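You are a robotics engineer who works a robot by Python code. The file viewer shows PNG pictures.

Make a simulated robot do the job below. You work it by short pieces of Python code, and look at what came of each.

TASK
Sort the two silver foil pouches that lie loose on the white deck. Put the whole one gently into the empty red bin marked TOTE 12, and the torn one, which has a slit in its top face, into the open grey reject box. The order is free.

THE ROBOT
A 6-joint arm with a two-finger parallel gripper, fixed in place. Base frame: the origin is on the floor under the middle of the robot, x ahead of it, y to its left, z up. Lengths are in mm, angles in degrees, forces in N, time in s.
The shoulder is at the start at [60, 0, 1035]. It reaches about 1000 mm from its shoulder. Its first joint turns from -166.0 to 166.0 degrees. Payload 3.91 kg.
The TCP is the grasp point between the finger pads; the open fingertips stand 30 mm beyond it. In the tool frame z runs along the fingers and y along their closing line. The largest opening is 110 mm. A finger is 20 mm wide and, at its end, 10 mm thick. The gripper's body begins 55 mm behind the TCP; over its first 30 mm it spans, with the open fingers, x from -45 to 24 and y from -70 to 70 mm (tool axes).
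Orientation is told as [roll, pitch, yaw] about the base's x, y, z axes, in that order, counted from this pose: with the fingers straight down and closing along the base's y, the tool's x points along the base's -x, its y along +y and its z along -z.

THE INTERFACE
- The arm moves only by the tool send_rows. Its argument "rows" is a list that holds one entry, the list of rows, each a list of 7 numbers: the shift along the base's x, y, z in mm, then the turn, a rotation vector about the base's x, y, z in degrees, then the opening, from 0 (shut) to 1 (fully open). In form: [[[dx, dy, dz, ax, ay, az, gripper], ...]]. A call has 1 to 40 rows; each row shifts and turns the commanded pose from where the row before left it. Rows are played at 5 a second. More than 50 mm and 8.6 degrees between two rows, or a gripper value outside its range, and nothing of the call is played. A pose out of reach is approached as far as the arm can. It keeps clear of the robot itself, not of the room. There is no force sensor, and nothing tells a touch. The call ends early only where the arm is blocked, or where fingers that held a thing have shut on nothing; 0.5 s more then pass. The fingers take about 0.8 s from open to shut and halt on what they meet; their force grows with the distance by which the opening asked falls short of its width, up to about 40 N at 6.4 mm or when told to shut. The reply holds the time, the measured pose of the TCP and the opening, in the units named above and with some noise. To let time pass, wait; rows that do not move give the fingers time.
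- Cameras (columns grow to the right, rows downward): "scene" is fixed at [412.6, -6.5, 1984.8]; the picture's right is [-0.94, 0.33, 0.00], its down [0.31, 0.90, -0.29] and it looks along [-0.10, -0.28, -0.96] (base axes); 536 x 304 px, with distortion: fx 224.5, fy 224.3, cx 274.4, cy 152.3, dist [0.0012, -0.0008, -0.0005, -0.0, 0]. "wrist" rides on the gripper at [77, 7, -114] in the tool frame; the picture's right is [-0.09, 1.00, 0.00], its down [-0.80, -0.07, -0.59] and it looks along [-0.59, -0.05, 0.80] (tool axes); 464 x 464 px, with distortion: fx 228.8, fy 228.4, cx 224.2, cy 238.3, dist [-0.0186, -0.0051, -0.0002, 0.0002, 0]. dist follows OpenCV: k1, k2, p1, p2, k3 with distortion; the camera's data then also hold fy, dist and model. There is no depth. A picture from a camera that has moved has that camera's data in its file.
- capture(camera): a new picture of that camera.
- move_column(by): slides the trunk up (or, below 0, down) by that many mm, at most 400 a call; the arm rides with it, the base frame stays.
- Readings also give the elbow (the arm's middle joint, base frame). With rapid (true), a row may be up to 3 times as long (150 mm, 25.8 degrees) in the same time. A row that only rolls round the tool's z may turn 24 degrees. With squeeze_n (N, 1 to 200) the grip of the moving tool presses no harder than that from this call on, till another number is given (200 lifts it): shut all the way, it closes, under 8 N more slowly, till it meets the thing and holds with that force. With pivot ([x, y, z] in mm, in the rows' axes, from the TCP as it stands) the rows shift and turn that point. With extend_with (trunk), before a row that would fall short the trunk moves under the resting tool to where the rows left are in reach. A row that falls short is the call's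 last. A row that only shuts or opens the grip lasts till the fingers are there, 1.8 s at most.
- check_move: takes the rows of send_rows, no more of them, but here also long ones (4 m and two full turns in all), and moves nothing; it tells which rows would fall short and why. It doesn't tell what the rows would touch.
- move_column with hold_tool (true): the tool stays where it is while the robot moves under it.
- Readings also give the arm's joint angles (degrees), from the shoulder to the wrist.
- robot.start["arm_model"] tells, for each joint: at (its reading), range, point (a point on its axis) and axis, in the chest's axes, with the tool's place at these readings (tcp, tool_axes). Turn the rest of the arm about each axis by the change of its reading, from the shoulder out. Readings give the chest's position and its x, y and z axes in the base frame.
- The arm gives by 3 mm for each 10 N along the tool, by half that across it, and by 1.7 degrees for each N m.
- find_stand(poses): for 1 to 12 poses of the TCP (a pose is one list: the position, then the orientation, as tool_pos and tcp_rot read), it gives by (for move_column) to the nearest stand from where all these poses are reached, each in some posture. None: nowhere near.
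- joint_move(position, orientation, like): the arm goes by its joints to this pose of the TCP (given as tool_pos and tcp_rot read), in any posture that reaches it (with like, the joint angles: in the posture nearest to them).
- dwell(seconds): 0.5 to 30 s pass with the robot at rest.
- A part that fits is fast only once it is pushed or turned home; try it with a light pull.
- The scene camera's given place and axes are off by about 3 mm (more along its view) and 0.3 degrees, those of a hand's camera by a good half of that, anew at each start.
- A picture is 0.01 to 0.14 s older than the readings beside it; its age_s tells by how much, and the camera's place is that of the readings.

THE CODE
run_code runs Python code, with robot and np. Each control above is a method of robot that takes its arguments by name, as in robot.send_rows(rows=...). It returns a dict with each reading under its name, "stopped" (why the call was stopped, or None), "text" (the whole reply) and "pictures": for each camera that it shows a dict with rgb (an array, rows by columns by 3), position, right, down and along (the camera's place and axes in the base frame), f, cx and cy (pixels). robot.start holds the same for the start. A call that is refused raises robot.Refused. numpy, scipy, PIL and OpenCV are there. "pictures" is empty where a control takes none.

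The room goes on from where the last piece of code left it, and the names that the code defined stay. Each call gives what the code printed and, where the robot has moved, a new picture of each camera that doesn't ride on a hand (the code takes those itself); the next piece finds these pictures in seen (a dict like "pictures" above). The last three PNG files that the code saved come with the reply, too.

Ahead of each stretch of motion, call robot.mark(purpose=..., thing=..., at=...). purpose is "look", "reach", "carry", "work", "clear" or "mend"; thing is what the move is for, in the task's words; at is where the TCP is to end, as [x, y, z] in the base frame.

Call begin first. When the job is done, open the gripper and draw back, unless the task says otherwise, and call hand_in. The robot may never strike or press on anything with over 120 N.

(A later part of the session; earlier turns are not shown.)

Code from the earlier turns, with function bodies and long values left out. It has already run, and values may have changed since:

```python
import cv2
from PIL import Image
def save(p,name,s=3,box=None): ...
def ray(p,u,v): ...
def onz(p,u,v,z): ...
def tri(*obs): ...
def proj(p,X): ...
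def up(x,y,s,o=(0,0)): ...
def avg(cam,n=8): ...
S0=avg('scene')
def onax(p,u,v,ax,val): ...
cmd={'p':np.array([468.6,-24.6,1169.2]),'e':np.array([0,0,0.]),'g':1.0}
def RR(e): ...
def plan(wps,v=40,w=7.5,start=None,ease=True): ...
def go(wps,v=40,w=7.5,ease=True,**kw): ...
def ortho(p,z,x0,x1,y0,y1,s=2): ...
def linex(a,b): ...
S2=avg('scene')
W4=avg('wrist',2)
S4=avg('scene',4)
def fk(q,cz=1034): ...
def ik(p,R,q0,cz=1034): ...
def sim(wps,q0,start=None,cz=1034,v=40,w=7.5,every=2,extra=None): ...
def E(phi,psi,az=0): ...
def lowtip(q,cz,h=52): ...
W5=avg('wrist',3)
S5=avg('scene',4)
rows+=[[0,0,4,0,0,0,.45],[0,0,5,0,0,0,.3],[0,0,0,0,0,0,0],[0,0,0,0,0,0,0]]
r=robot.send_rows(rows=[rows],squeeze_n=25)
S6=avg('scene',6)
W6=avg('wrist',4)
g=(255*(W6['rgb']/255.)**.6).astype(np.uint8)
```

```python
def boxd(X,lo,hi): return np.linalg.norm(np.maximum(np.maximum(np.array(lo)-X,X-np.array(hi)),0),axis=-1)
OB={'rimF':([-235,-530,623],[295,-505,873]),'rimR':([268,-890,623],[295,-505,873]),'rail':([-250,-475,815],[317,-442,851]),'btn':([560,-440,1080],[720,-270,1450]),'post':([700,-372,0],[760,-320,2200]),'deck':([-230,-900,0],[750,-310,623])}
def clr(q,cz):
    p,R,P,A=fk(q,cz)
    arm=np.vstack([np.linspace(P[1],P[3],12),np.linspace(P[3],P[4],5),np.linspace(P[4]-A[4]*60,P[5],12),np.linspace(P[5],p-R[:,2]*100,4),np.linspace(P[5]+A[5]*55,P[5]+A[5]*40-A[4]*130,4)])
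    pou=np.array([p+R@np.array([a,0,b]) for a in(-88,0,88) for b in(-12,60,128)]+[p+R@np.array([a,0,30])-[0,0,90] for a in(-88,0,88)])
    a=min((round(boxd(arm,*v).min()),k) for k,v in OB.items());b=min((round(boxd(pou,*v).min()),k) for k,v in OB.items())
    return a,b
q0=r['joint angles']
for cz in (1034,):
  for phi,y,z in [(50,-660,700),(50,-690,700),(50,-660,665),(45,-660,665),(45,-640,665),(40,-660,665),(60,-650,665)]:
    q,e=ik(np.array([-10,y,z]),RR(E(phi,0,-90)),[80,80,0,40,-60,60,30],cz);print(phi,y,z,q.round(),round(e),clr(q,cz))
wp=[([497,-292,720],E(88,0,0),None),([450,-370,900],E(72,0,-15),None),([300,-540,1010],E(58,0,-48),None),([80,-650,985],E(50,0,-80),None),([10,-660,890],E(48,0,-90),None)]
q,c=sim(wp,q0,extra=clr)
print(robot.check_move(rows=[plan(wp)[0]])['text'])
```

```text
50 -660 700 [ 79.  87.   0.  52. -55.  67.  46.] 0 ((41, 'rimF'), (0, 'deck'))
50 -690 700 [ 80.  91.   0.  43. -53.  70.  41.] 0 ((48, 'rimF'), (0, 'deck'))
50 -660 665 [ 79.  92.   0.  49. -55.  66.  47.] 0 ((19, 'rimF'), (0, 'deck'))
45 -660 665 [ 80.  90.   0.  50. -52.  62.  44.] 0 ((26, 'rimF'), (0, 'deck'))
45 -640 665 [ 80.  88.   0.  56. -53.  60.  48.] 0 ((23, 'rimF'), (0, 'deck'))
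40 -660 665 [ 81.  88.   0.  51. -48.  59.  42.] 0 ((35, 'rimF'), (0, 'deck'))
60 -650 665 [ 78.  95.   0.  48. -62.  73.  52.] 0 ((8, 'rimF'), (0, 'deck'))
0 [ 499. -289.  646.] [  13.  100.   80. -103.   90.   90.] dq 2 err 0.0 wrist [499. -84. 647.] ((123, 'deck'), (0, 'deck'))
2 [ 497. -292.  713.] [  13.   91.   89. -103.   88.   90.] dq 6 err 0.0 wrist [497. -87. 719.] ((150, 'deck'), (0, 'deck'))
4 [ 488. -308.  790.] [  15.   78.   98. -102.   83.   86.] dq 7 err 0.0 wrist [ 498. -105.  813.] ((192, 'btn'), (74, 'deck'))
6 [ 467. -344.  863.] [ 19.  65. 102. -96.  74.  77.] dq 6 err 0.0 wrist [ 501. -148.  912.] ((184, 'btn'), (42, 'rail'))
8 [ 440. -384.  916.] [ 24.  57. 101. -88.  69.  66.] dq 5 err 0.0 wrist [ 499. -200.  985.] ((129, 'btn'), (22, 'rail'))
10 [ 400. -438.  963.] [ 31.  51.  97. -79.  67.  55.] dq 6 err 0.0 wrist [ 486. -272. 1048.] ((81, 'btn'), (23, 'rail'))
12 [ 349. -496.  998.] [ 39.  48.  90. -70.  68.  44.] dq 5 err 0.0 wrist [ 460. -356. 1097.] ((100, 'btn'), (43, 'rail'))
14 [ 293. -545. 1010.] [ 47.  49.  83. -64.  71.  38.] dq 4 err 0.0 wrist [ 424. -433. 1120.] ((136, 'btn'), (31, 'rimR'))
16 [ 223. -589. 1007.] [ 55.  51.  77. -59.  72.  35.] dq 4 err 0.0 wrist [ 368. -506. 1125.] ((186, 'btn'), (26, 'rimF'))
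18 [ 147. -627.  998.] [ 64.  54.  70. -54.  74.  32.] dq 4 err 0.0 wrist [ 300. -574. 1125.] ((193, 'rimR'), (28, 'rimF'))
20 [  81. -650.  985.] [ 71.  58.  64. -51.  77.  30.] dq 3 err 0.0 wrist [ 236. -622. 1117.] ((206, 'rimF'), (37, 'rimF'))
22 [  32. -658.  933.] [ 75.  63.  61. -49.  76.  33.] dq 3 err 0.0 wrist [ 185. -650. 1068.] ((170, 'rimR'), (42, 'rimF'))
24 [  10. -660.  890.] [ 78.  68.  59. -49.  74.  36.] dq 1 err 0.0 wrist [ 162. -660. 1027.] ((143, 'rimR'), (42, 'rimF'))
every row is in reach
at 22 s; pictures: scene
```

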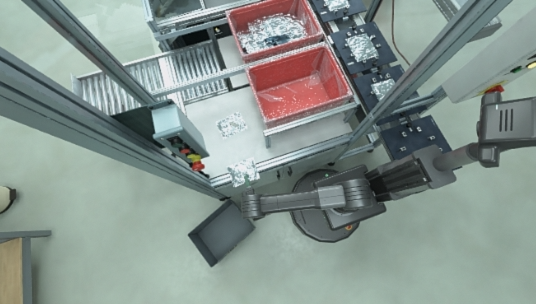

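```python
res=[]
for cz in (944,1034,1120):
  for phi in (25,35,45):
    for z in (670,700):
      best=[]
      for y in (-645,-670,-700,-730,-750):
        x=80-205*np.sin(np.radians(phi))
        q,e=ik(np.array([x,y,z]),RR(E(phi,0,-90)),[85,80,0,40,-40,60,30],cz)
        best.append(clr(q,cz)[0][0] if e<1 and q[3]>5 else None)
      print(cz,phi,z,best)
# overlay of the model on the scene picture to read link sizes
S=S4; q=[38.2,77.9,0.0,62.1,0.0,39.9,52.1]
outs=[]
for S,q,box in [(S6,q0,(230,160,400,250)),(S2,[50.9,76.9,0.0,54.2,-0.2,48.9,39.4],(210,100,380,190))]:
    p,R,P,A=fk(q); im=cv2.resize(S['rgb'][box[1]:box[3],box[0]:box[2]],None,fx=9,fy=9,interpolation=cv2.INTER_CUBIC)
    for X in [P[3],P[4],P[4]-A[4]*60,(P[4]+P[5])/2,P[5]]:
        u=(proj(S,X)[0]-box[:2]+.5)*9-.5; rr=40*224.5/((X-S['position'])@S['along'])*9
        cv2.circle(im,tuple(u.astype(int)),int(rr),(255,255,0),1)
    outs.append(im)
Image.fromarray(np.vstack(outs)).save('o.png')
```

```text
944 25 670 [42, 57, 64, 61, 53]
944 25 700 [62, 73, 82, 84, 75]
944 35 670 [31, 42, 52, 46, 36]
944 35 700 [45, 60, 68, 70, 61]
944 45 670 [21, 27, 35, 29, 14]
944 45 700 [30, 45, 55, 51, 40]
1034 25 670 [49, 64, 72, 72, 61]
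1034 25 700 [67, 80, 93, 97, 87]
1034 35 670 [36, 51, 60, 55, 41]
1034 35 700 [53, 66, 78, 82, 70]
1034 45 670 [29, 34, 43, 34, 12]
1034 45 700 [36, 54, 62, 60, 46]
1120 25 670 [52, 66, 74, 69, None]
1120 25 700 [68, 84, 98, 99, 82]
1120 35 670 [38, 53, 60, 46, None]
1120 35 700 [57, 68, 81, 81, None]
1120 45 670 [31, 35, 40, None, None]
1120 45 700 [39, 56, 63, 53, None]
at 22 s; pictures: o.png
```

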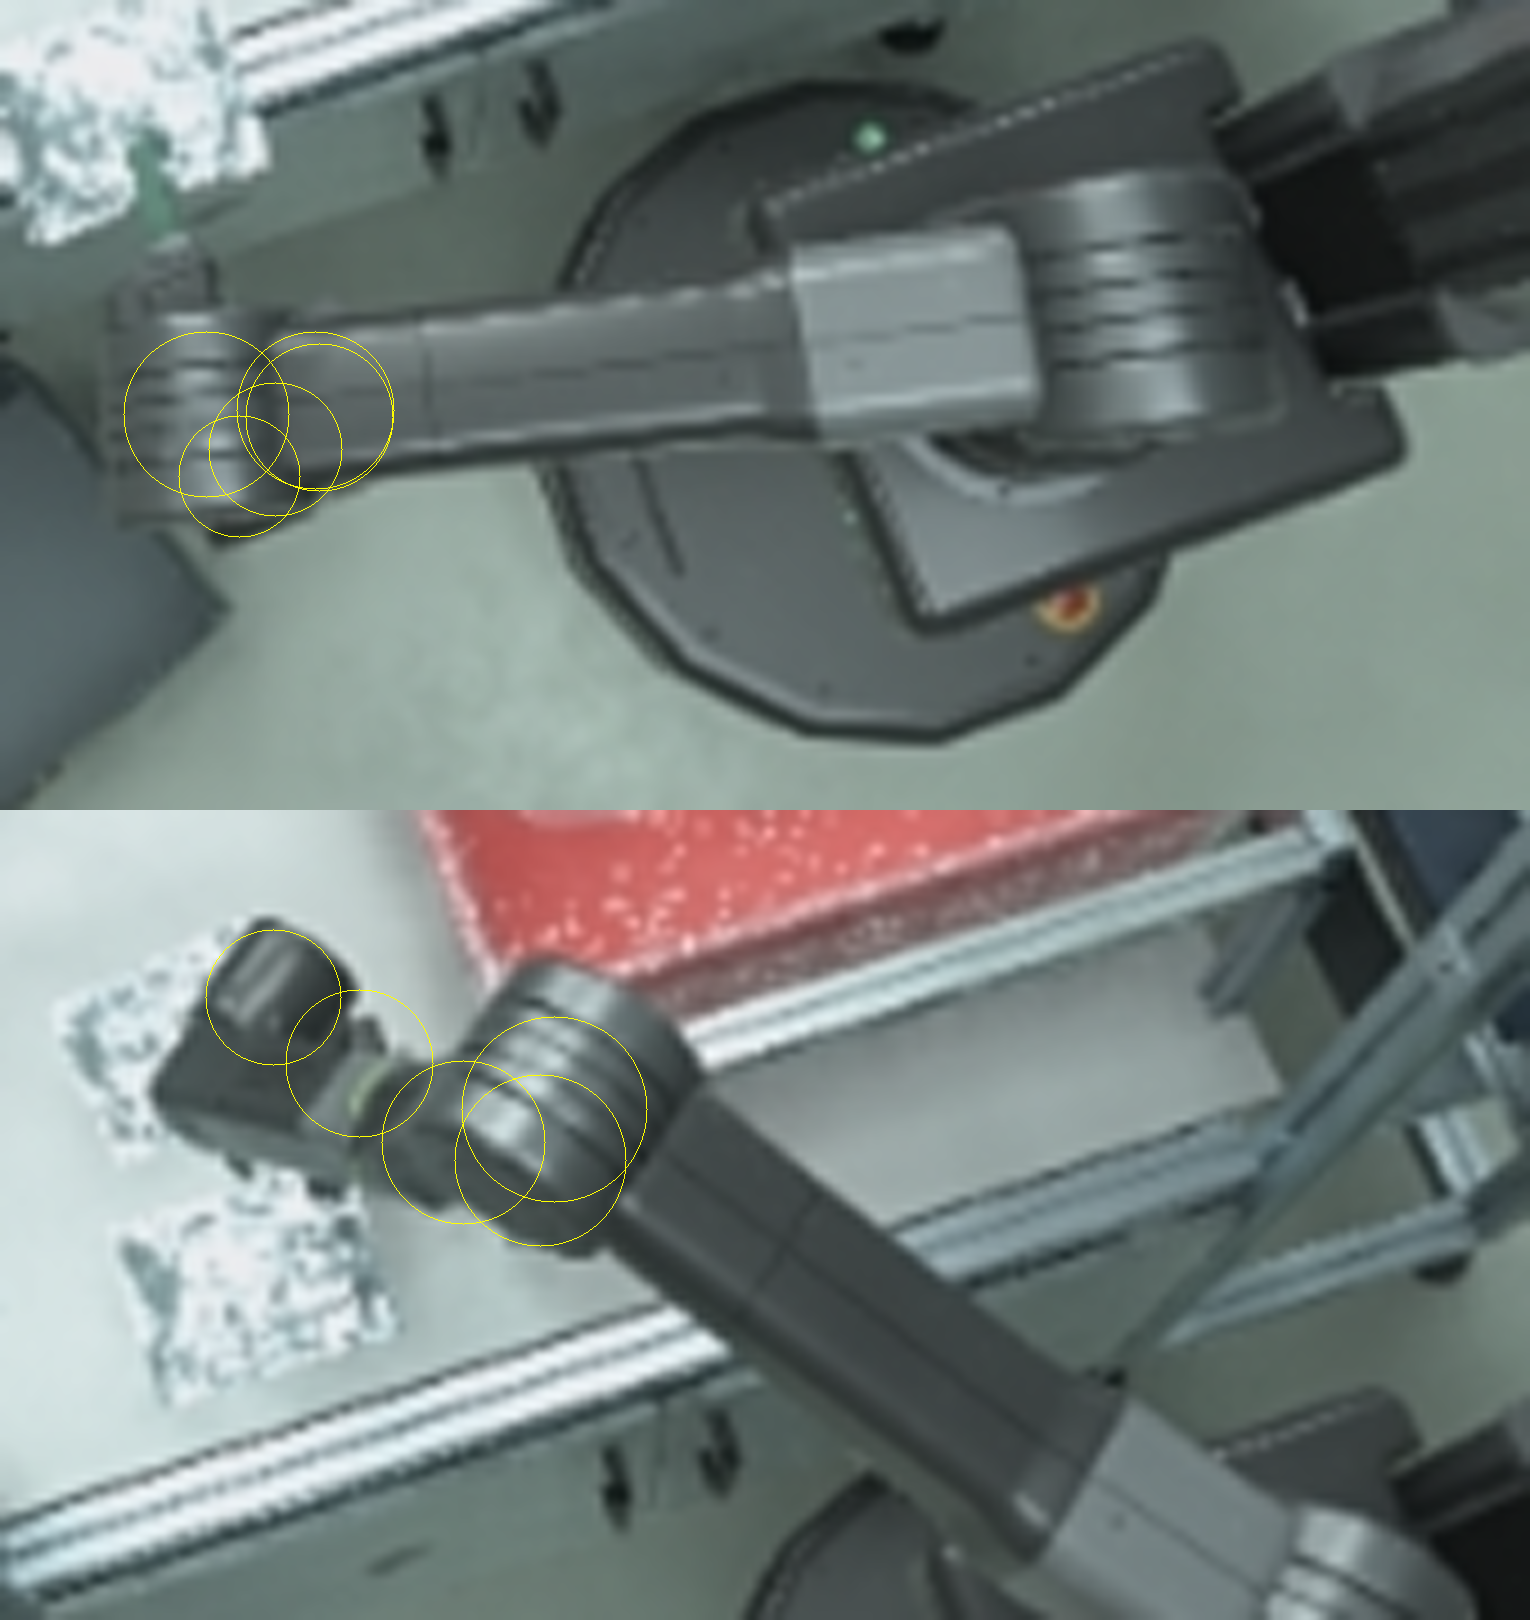

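```python
wp1=[([498,-298,700],E(89,0,0),None),([485,-365,840],E(76,0,-3),None)]
wp2=[([430,-440,975],E(62,0,-14),None),([290,-570,1040],E(48,0,-48),None),([90,-680,1010],E(40,0,-78),None),([0,-700,880],E(36,0,-90),None)]
q,c=sim(wp1,q0,extra=clr,v=32); q,c=sim(wp2,q,start=c,extra=clr)
robot.mark(purpose='carry',thing='the whole pouch',at=[-20,-700,700])
r=go(wp1,v=32)
W7=robot.capture(camera='wrist')['pictures']['wrist']; save(W7,'w.png',3)
```

```text
0 [ 499. -290.  642.] [  13.  101.   79. -103.   90.   90.] dq 1 err 0.0 wrist [499. -85. 642.] ((122, 'deck'), (0, 'deck'))
2 [ 498. -296.  689.] [  14.   94.   86. -104.   89.   90.] dq 4 err 0.0 wrist [498. -91. 691.] ((132, 'deck'), (0, 'deck'))
4 [ 496. -309.  741.] [  16.   86.   92. -105.   87.   89.] dq 4 err 0.0 wrist [ 497. -105.  751.] ((159, 'deck'), (26, 'deck'))
6 [ 492. -333.  791.] [  19.   78.   97. -107.   81.   85.] dq 4 err 0.0 wrist [ 496. -129.  817.] ((177, 'btn'), (74, 'deck'))
8 [ 486. -359.  832.] [  22.   70.  100. -107.   74.   80.] dq 3 err 0.0 wrist [ 496. -159.  877.] ((183, 'btn'), (76, 'rail'))
9 [ 485. -365.  840.] [  23.   68.  100. -107.   72.   79.] dq 2 err 0.0 wrist [ 495. -166.  890.] ((178, 'btn'), (74, 'rail'))
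0 [ 482. -370.  854.] [  24.   66.  101. -107.   71.   77.] dq 2 err 0.0 wrist [ 494. -173.  908.] ((172, 'btn'), (71, 'rail'))
2 [ 463. -399.  919.] [  28.   55.  103. -101.   63.   66.] dq 7 err 0.0 wrist [ 486. -209.  993.] ((128, 'btn'), (59, 'rail'))
4 [ 432. -438.  973.] [ 32.  47. 100. -89.  57.  52.] dq 7 err 0.0 wrist [ 474. -262. 1069.] ((87, 'btn'), (29, 'rail'))
6 [ 386. -487. 1009.] [ 38.  44.  93. -73.  58.  38.] dq 8 err 0.0 wrist [ 458. -332. 1124.] ((102, 'btn'), (44, 'rimF'))
8 [ 327. -541. 1035.] [ 45.  44.  82. -59.  64.  28.] dq 6 err 0.0 wrist [ 429. -420. 1165.] ((131, 'btn'), (53, 'rimF'))
10 [ 264. -588. 1039.] [ 53.  47.  74. -51.  69.  23.] dq 4 err 0.0 wrist [ 382. -498. 1180.] ((164, 'btn'), (56, 'rimF'))
12 [ 191. -633. 1032.] [ 62.  51.  65. -46.  73.  20.] dq 4 err 0.0 wrist [ 318. -571. 1181.] ((232, 'rimR'), (58, 'rimF'))
14 [ 120. -669. 1019.] [ 69.  56.  57. -43.  76.  19.] dq 4 err 0.0 wrist [ 250. -631. 1173.] ((237, 'rimR'), (69, 'rimF'))
16 [  65. -687.  993.] [ 75.  60.  52. -40.  77.  19.] dq 3 err 0.0 wrist [ 192. -668. 1153.] ((243, 'rimR'), (73, 'rimF'))
18 [  20. -698.  925.] [ 79.  66.  49. -38.  75.  22.] dq 4 err 0.0 wrist [ 143. -693. 1089.] ((204, 'rimR'), (81, 'rimF'))
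20 [   0. -700.  880.] [ 81.  70.  48. -38.  72.  24.] dq 1 err 0.0 wrist [ 120. -700. 1046.] ((179, 'rimR'), (82, 'rimF'))
10 rows; stopped None t 25.3 [484.1, -364.7, 841.1] [-76.1, 0.0, -3.2] 1.8 [23.2, 68.1, 0.0, 100.4, -107.0, 72.6, 78.9] [412.4, -149.2, 1239.9] [2.3, -0.6, 1034.8]
at 25 s; pictures: scene, w.png
```

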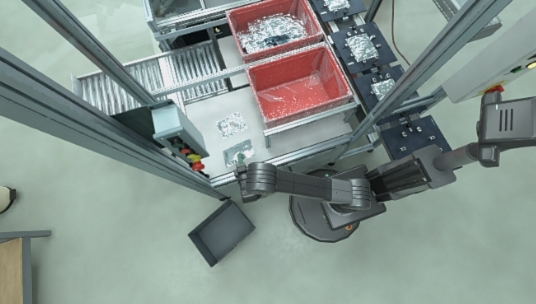

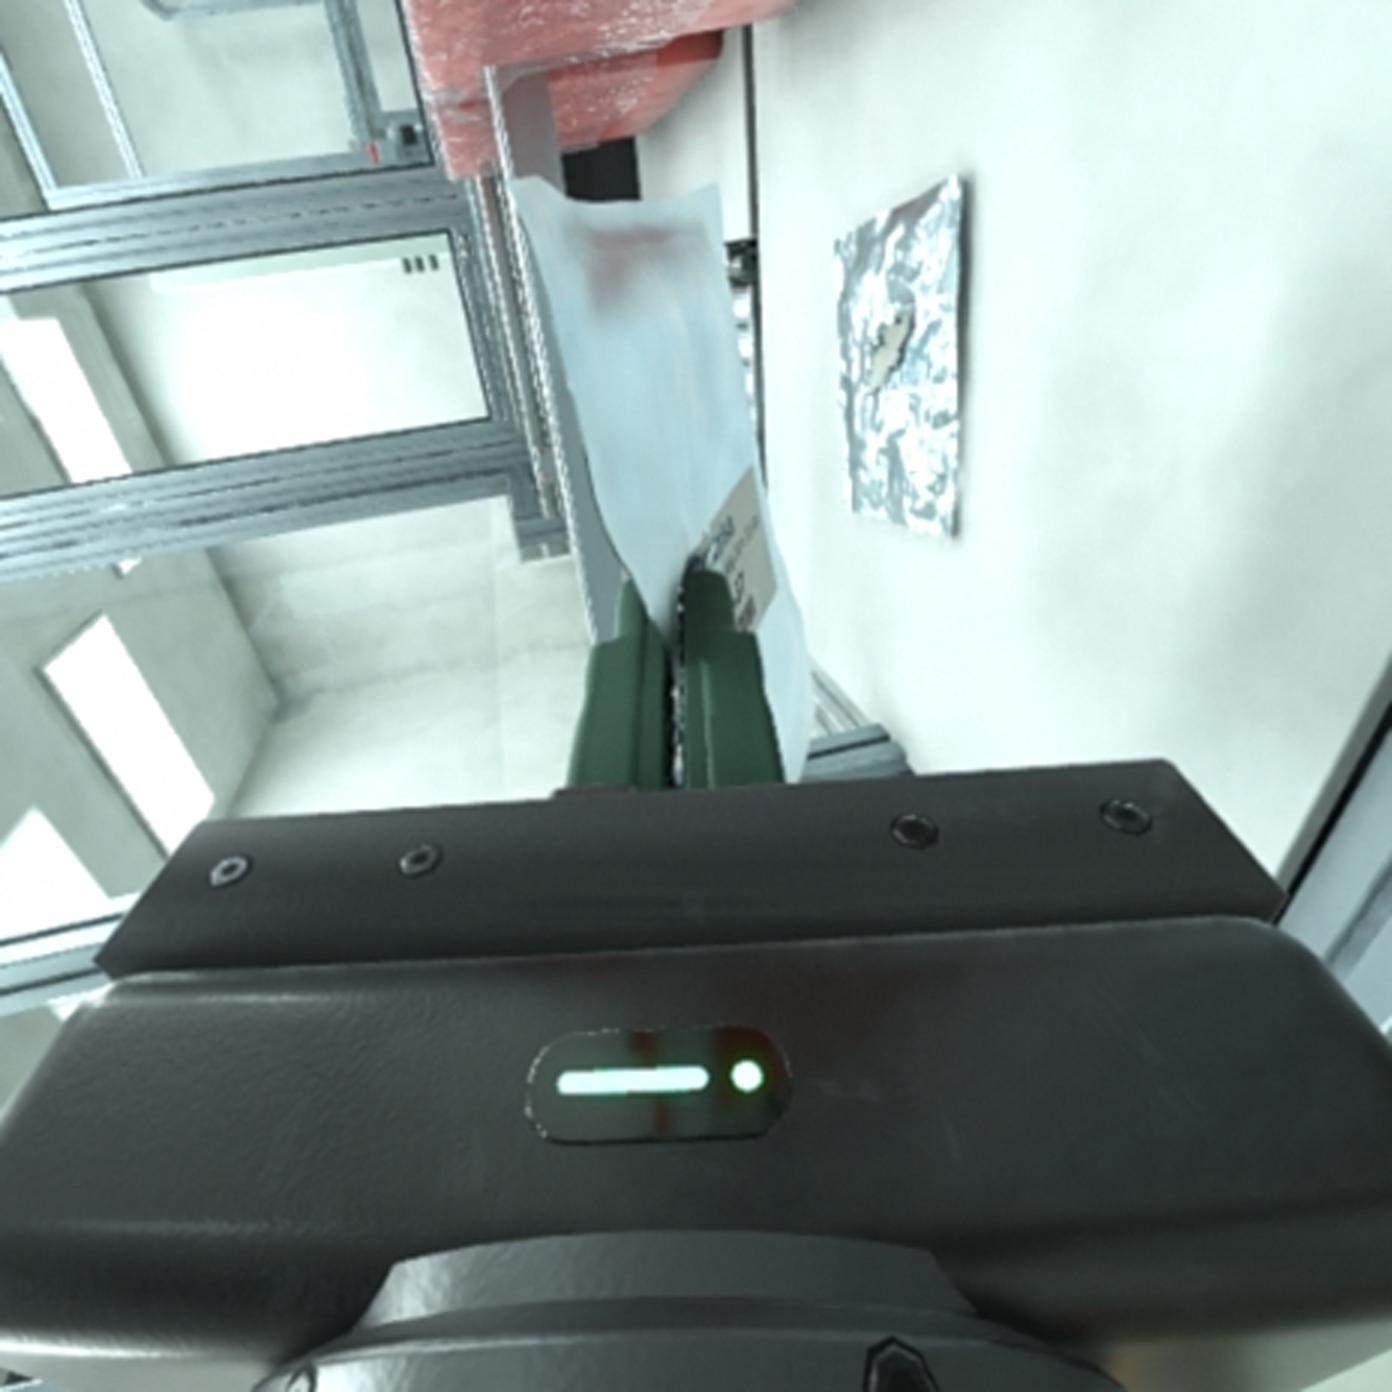

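```python
wp2=[([420,-435,980],E(62,0,-12),None),([285,-570,1035],E(48,0,-46),None),([90,-680,1005],E(40,0,-78),None),([0,-700,860],E(36,0,-90),None)]
r=go(wp2,v=38)
W8=avg('wrist',3); save(W8,'w.png',3); S8=avg('scene',3); save(S8,'s.png',8,(220,20,400,200))
```

```text
23 rows; stopped None t 31.4 [-1.7, -699.7, 860.0] [-36.2, 0.2, -89.9] 1.8 [80.9, 71.7, 0.0, 48.5, -38.2, 70.9, 25.4] [121.6, -388.1, 1218.2] [0.7, -2.2, 1034.5]
at 33 s; pictures: scene, w.png, s.png
```

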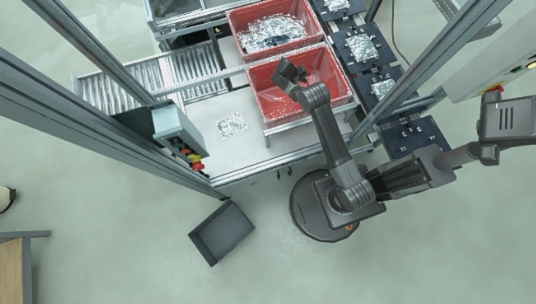

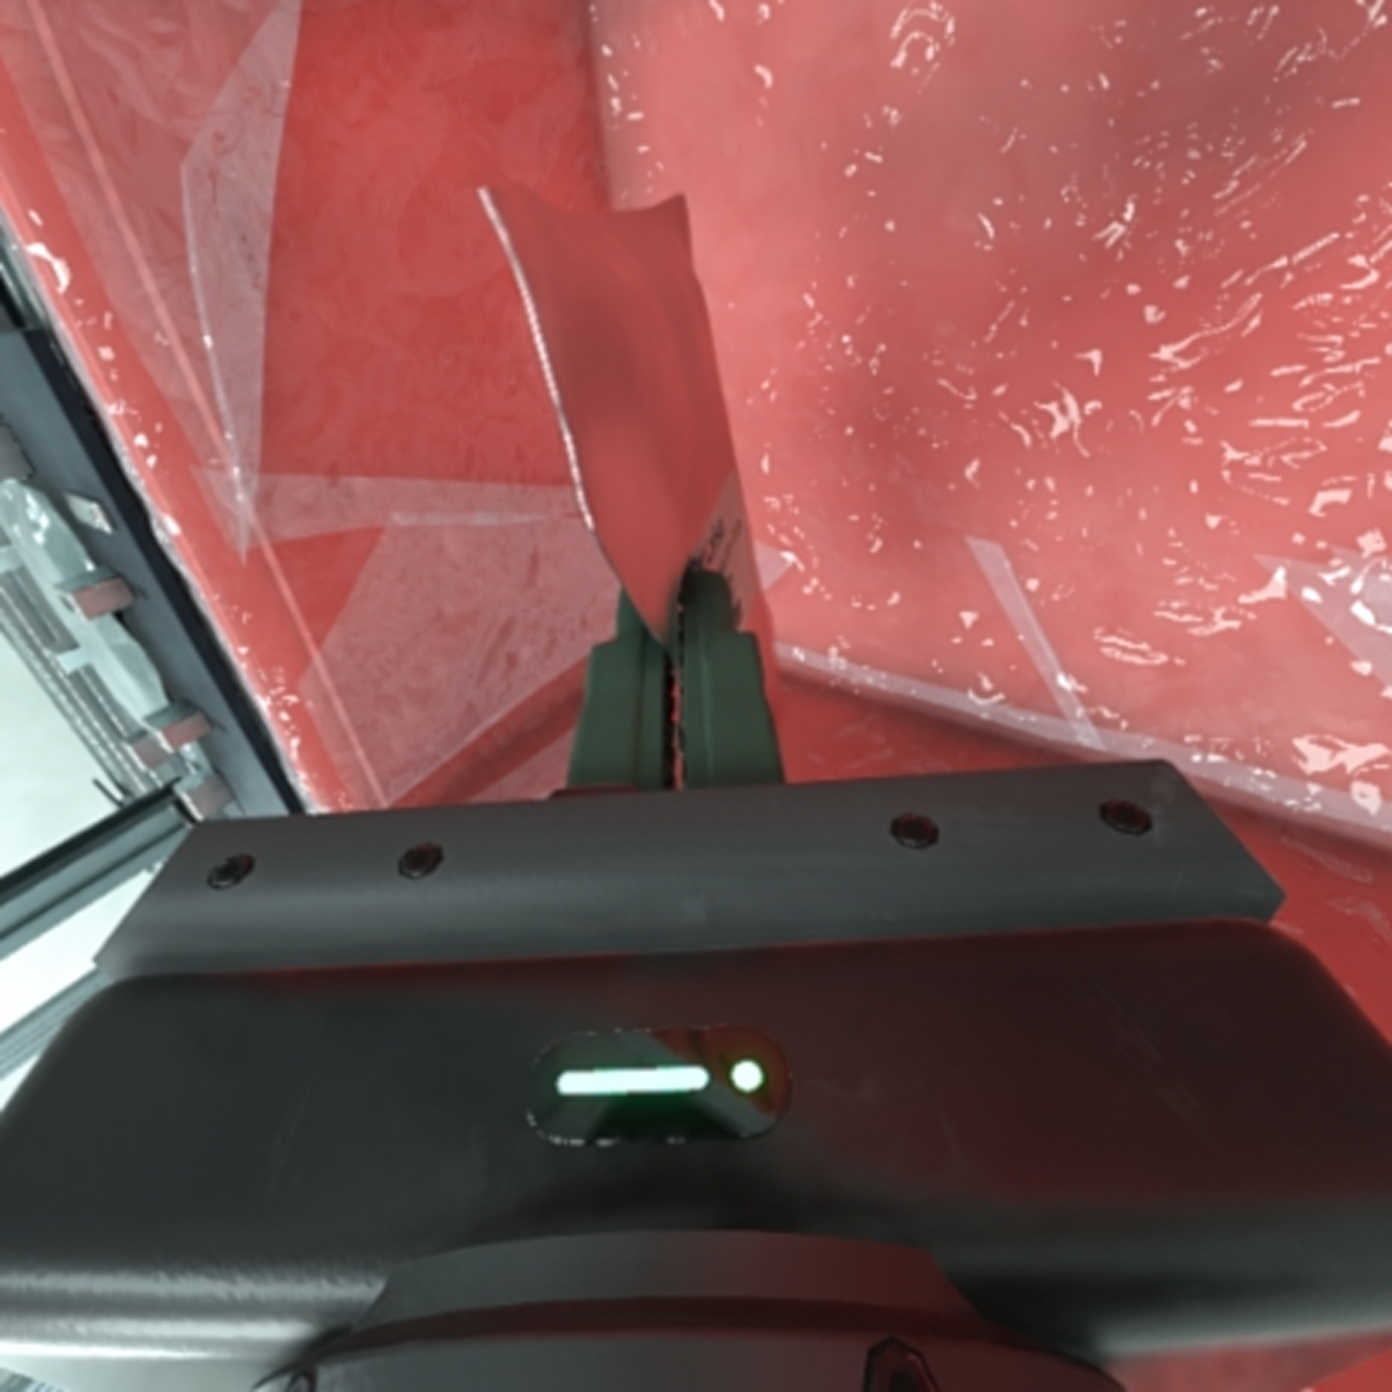

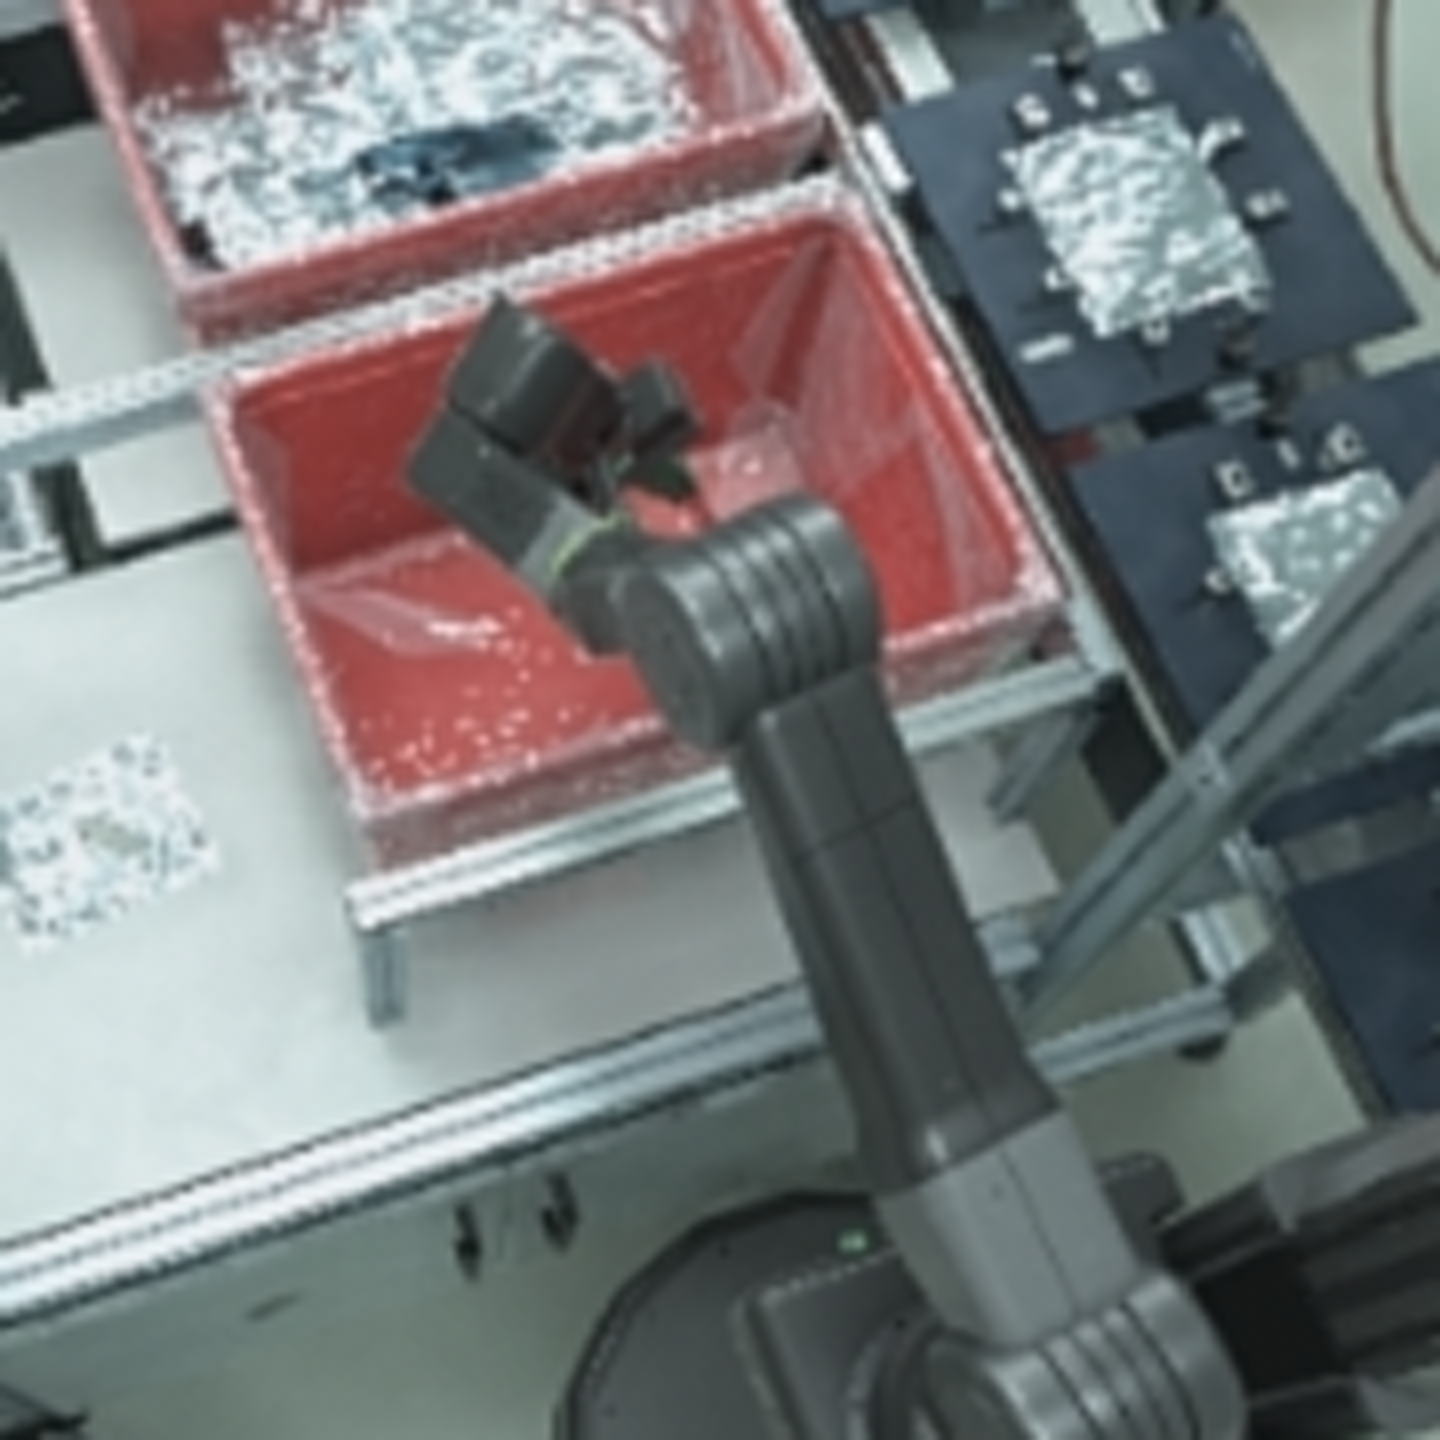

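```python
print(tri((W8,*up(975,538,3)),(S0,*up(462,555,6,(220,0)))),tri((W8,*up(1095,742,3)),(S0,*up(388,514,6,(220,0)))))
print('far floor edge',linex((W8,*up(1000,748,3)),(S0,*up(430,482,6,(220,0)))))
print('left floor edge',onz(W8,*up(600,100,3),630),'rim',onz(W8,*up(150,480,3),871))
q0=r['joint angles']
wp=[([-55,-705,775],E(36,0,-90),None),([-60,-705,740],E(36,0,-90),None),([-33,-705,708],E(36,0,-90),None),([-12,-705,682],E(36,0,-90),None)]
q,c=sim(wp,q0,extra=clr,v=16)
```

```text
(array([  -1. , -745.7,  651.8]), [2.0, 2.0]) (array([  69.3, -796.2,  698.4]), [2.3, 2.3])
far floor edge [  35.3 -824.4  686.2]
left floor edge [-200.16917101 -577.08151454  630.        ] rim [-209.3569808  -679.51184244  871.        ]
0 [  -4. -700.  856.] [ 81.  72.  48. -38.  71.  25.] dq 1 err 0.0 wrist [ 116. -700. 1022.] ((164, 'rimR'), (82, 'rimF'))
2 [ -23. -702.  836.] [ 83.  74.  48. -39.  69.  25.] dq 1 err 0.0 wrist [  97. -702. 1002.] ((164, 'rimR'), (84, 'rimF'))
4 [ -41. -704.  811.] [ 84.  77.  47. -40.  66.  25.] dq 1 err 0.0 wrist [  80. -704.  977.] ((153, 'rimF'), (74, 'deck'))
6 [ -52. -705.  785.] [ 85.  79.  46. -40.  65.  26.] dq 1 err 0.0 wrist [  68. -705.  950.] ((134, 'rimF'), (47, 'deck'))
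8 [ -59. -705.  755.] [ 86.  82.  45. -41.  63.  27.] dq 2 err 0.0 wrist [  62. -705.  921.] ((115, 'rimF'), (18, 'deck'))
10 [ -55. -705.  728.] [ 86.  85.  43. -41.  62.  28.] dq 1 err 0.0 wrist [  66. -705.  894.] ((97, 'rimF'), (0, 'deck'))
12 [ -31. -705.  706.] [ 84.  87.  41. -41.  63.  29.] dq 1 err 0.0 wrist [  89. -705.  872.] ((81, 'rimF'), (0, 'deck'))
14 [ -15. -705.  686.] [ 82.  90.  39. -41.  63.  31.] dq 1 err 0.0 wrist [ 105. -705.  852.] ((68, 'rimF'), (0, 'deck'))
15 [ -12. -705.  682.] [ 82.  90.  39. -41.  63.  31.] dq 1 err 0.0 wrist [ 108. -705.  848.] ((66, 'rimF'), (0, 'deck'))
at 33 s; pictures: none, as the robot has not moved
```

```python
def liney(a,b):
    (o1,d1),(o2,d2)=ray(*a),ray(*b)
    t=np.linalg.solve(np.array([d1[[0,2]],-d2[[0,2]]]).T,(o2-o1)[[0,2]]); return (o1+t[0]*d1).round(1)
print(liney((W8,*up(600,100,3)),(S0,*up(628,525,6,(220,0)))))
ims=[np.hstack([ortho(W8,z,-260,300,-920,-520,1.4),ortho(S0,z,-260,300,-920,-520,1.4)]) for z in (630,655,680)]
Image.fromarray(np.vstack(ims)).save('o.png'); save(S0,'s.png',13,(240,35,360,130))
```

```text
[-209.5 -575.5  619. ]
at 33 s; pictures: o.png, s.png
```

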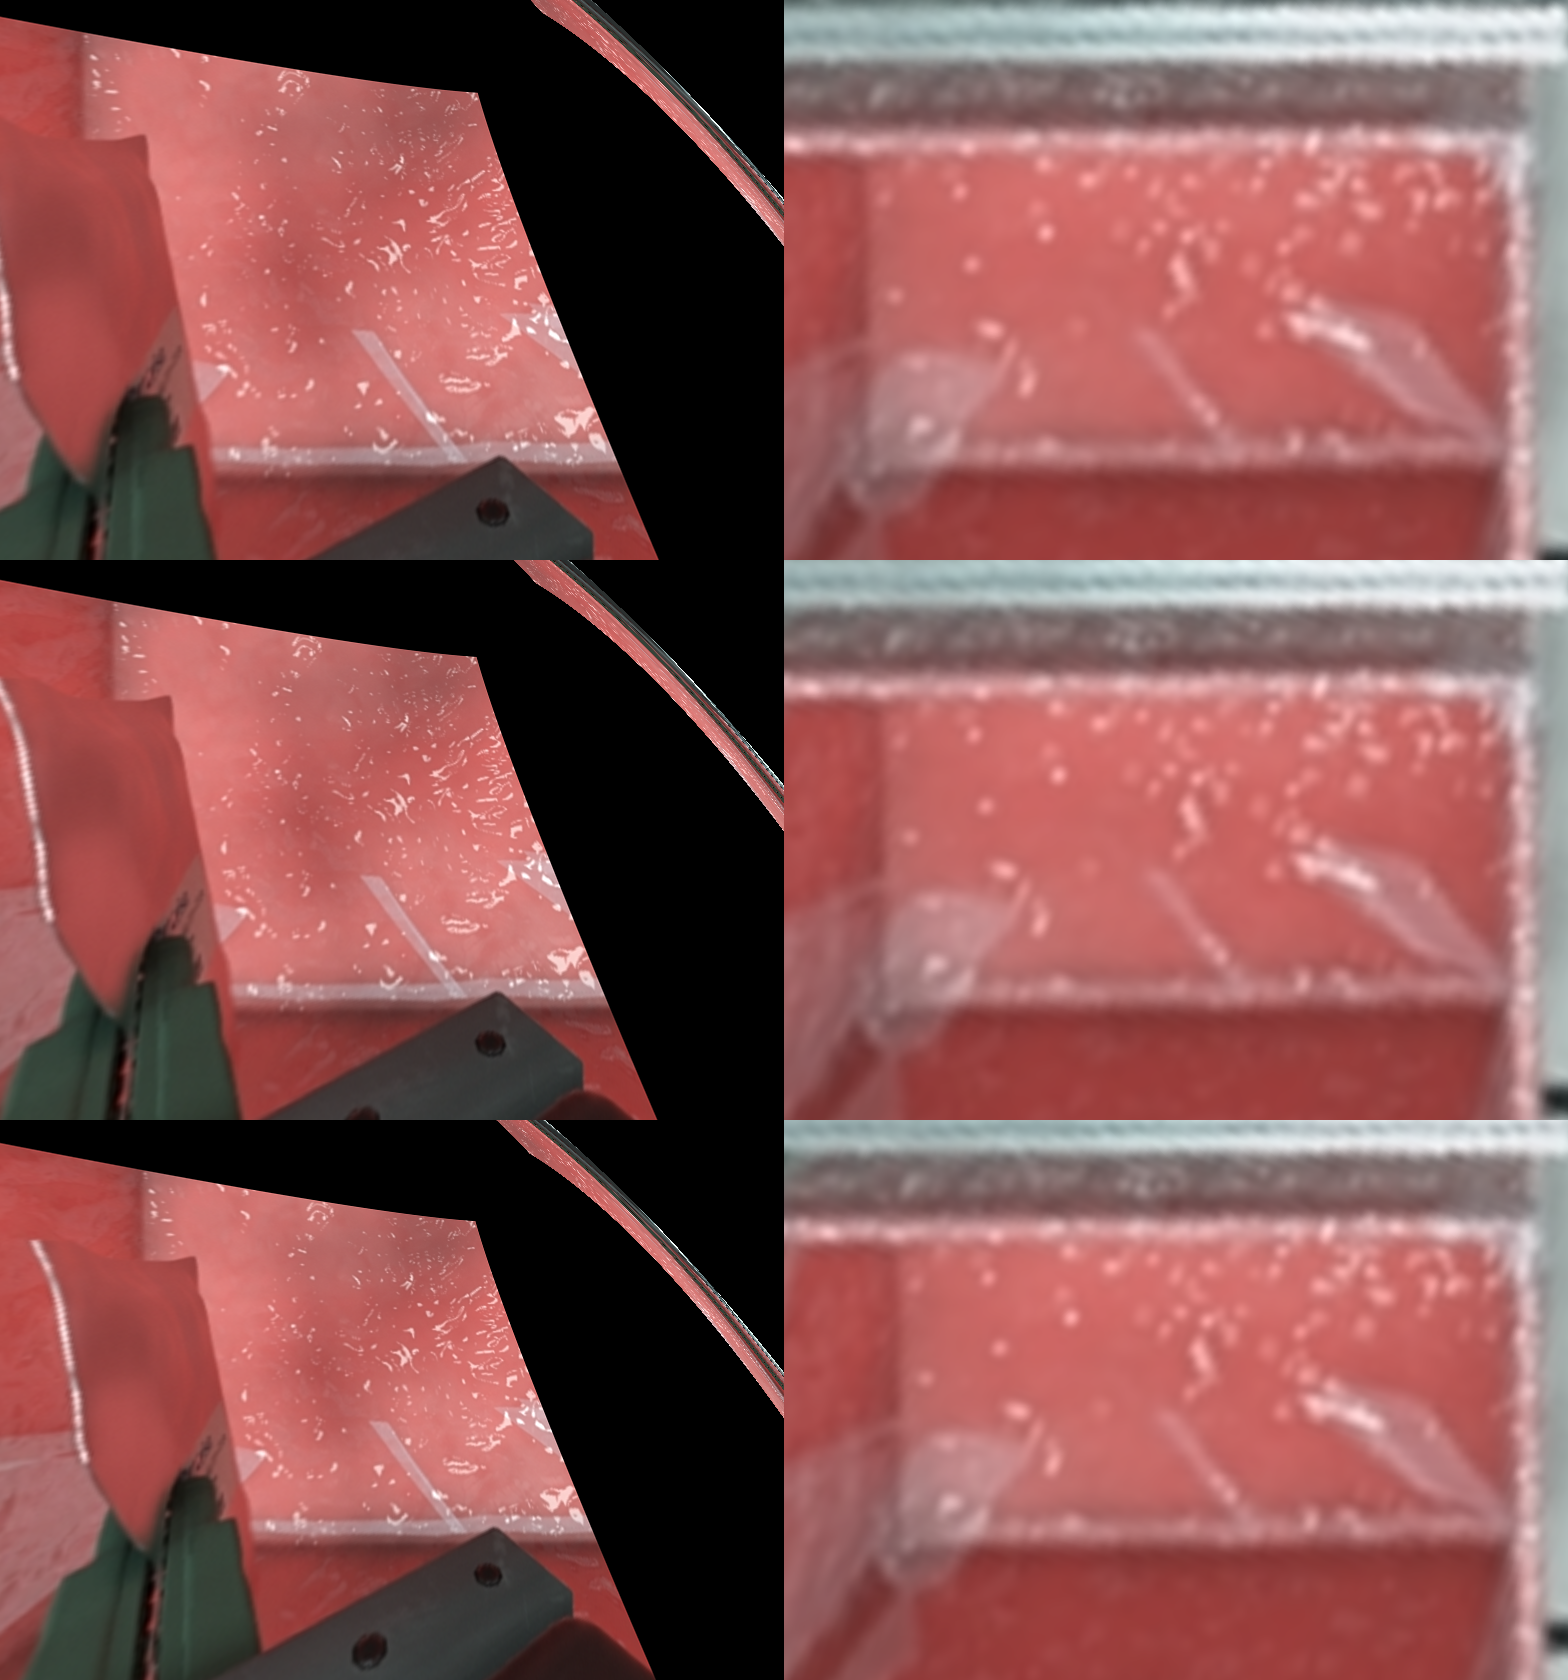

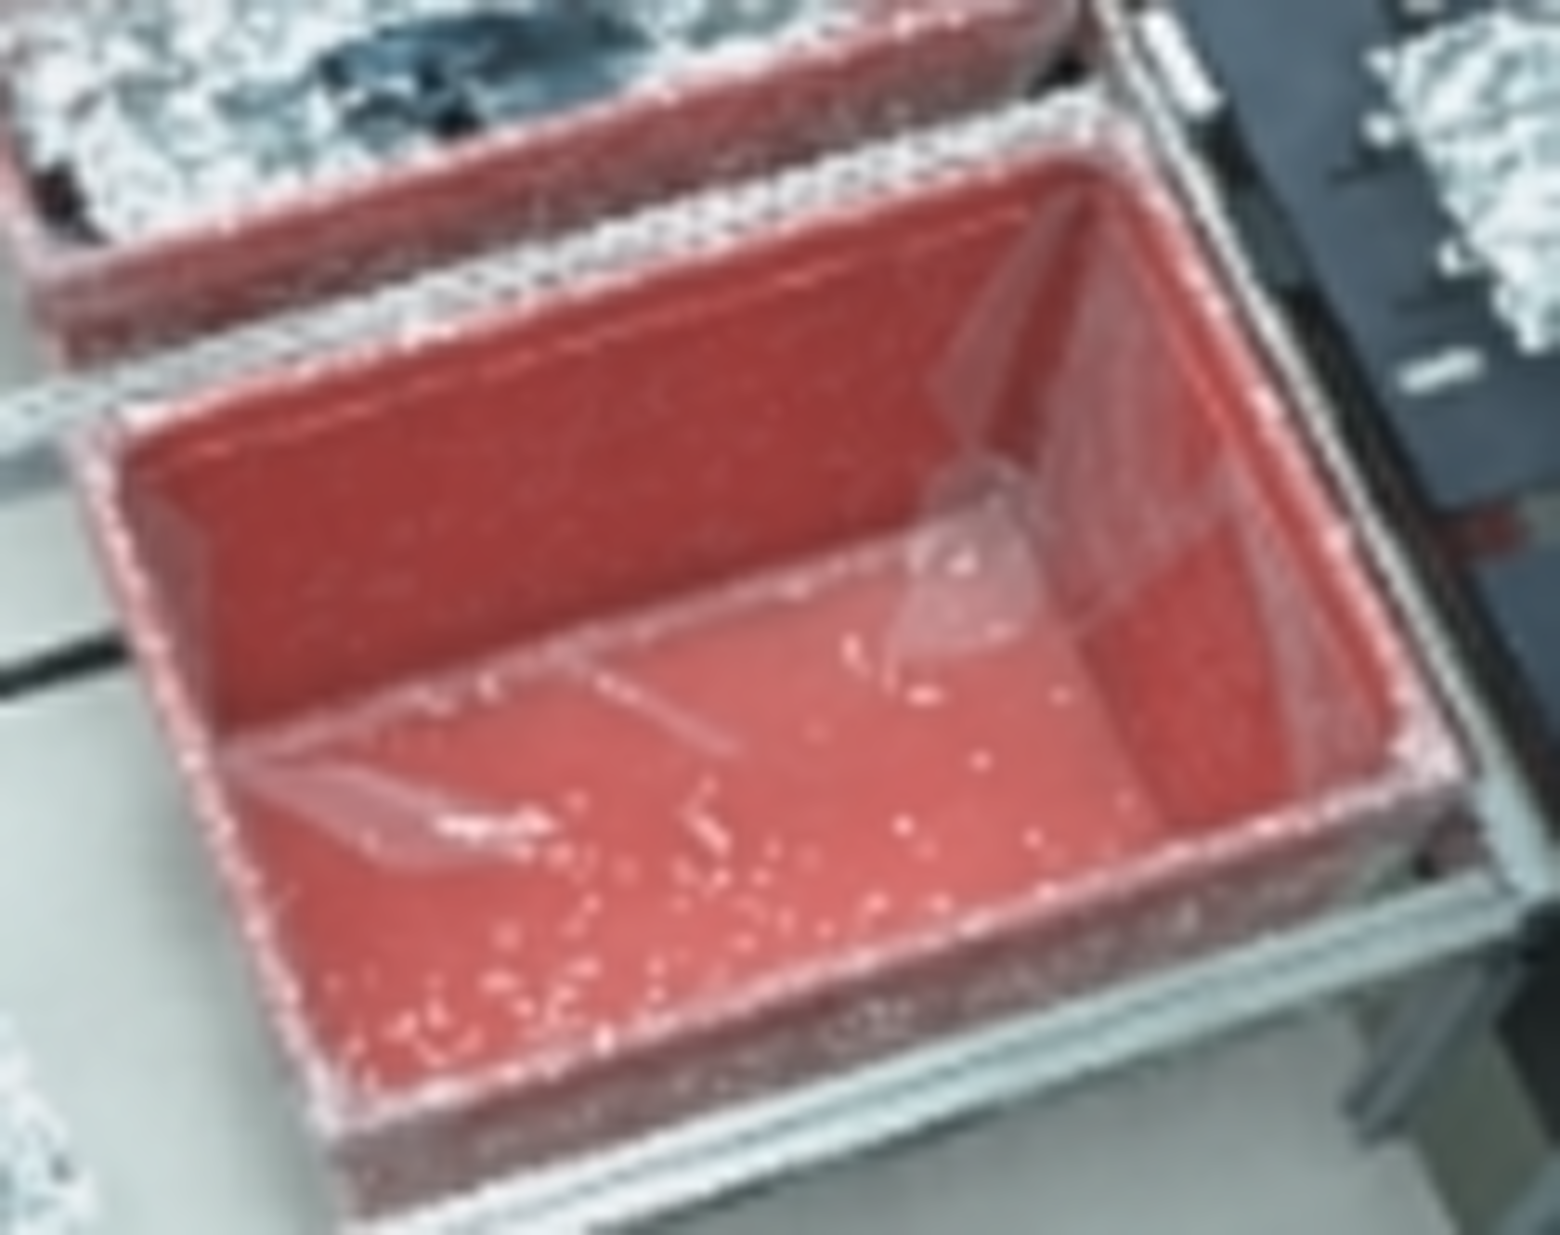

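```python
robot.mark(purpose='carry',thing='the whole pouch',at=[-10,-705,685])
wp=[([-55,-705,780],E(36,0,-90),None),([-60,-705,745],E(36,0,-90),None),([-30,-705,712],E(36,0,-90),None),([-10,-705,685],E(36,0,-90),None)]
r=go(wp,v=16)
W9=avg('wrist',2); save(W9,'w.png',3); S9=avg('scene',3); save(S9,'s.png',8,(220,20,400,160))
```

```text
16 rows; stopped None t 37.0 [-10.3, -706.3, 684.2] [-35.9, 0.1, -89.8] 1.8 [81.9, 89.6, 0.0, 39.9, -40.7, 63.0, 31.1] [119.0, -424.3, 1088.3] [0.7, -2.2, 1034.5]
at 37 s; pictures: scene, w.png, s.png
```

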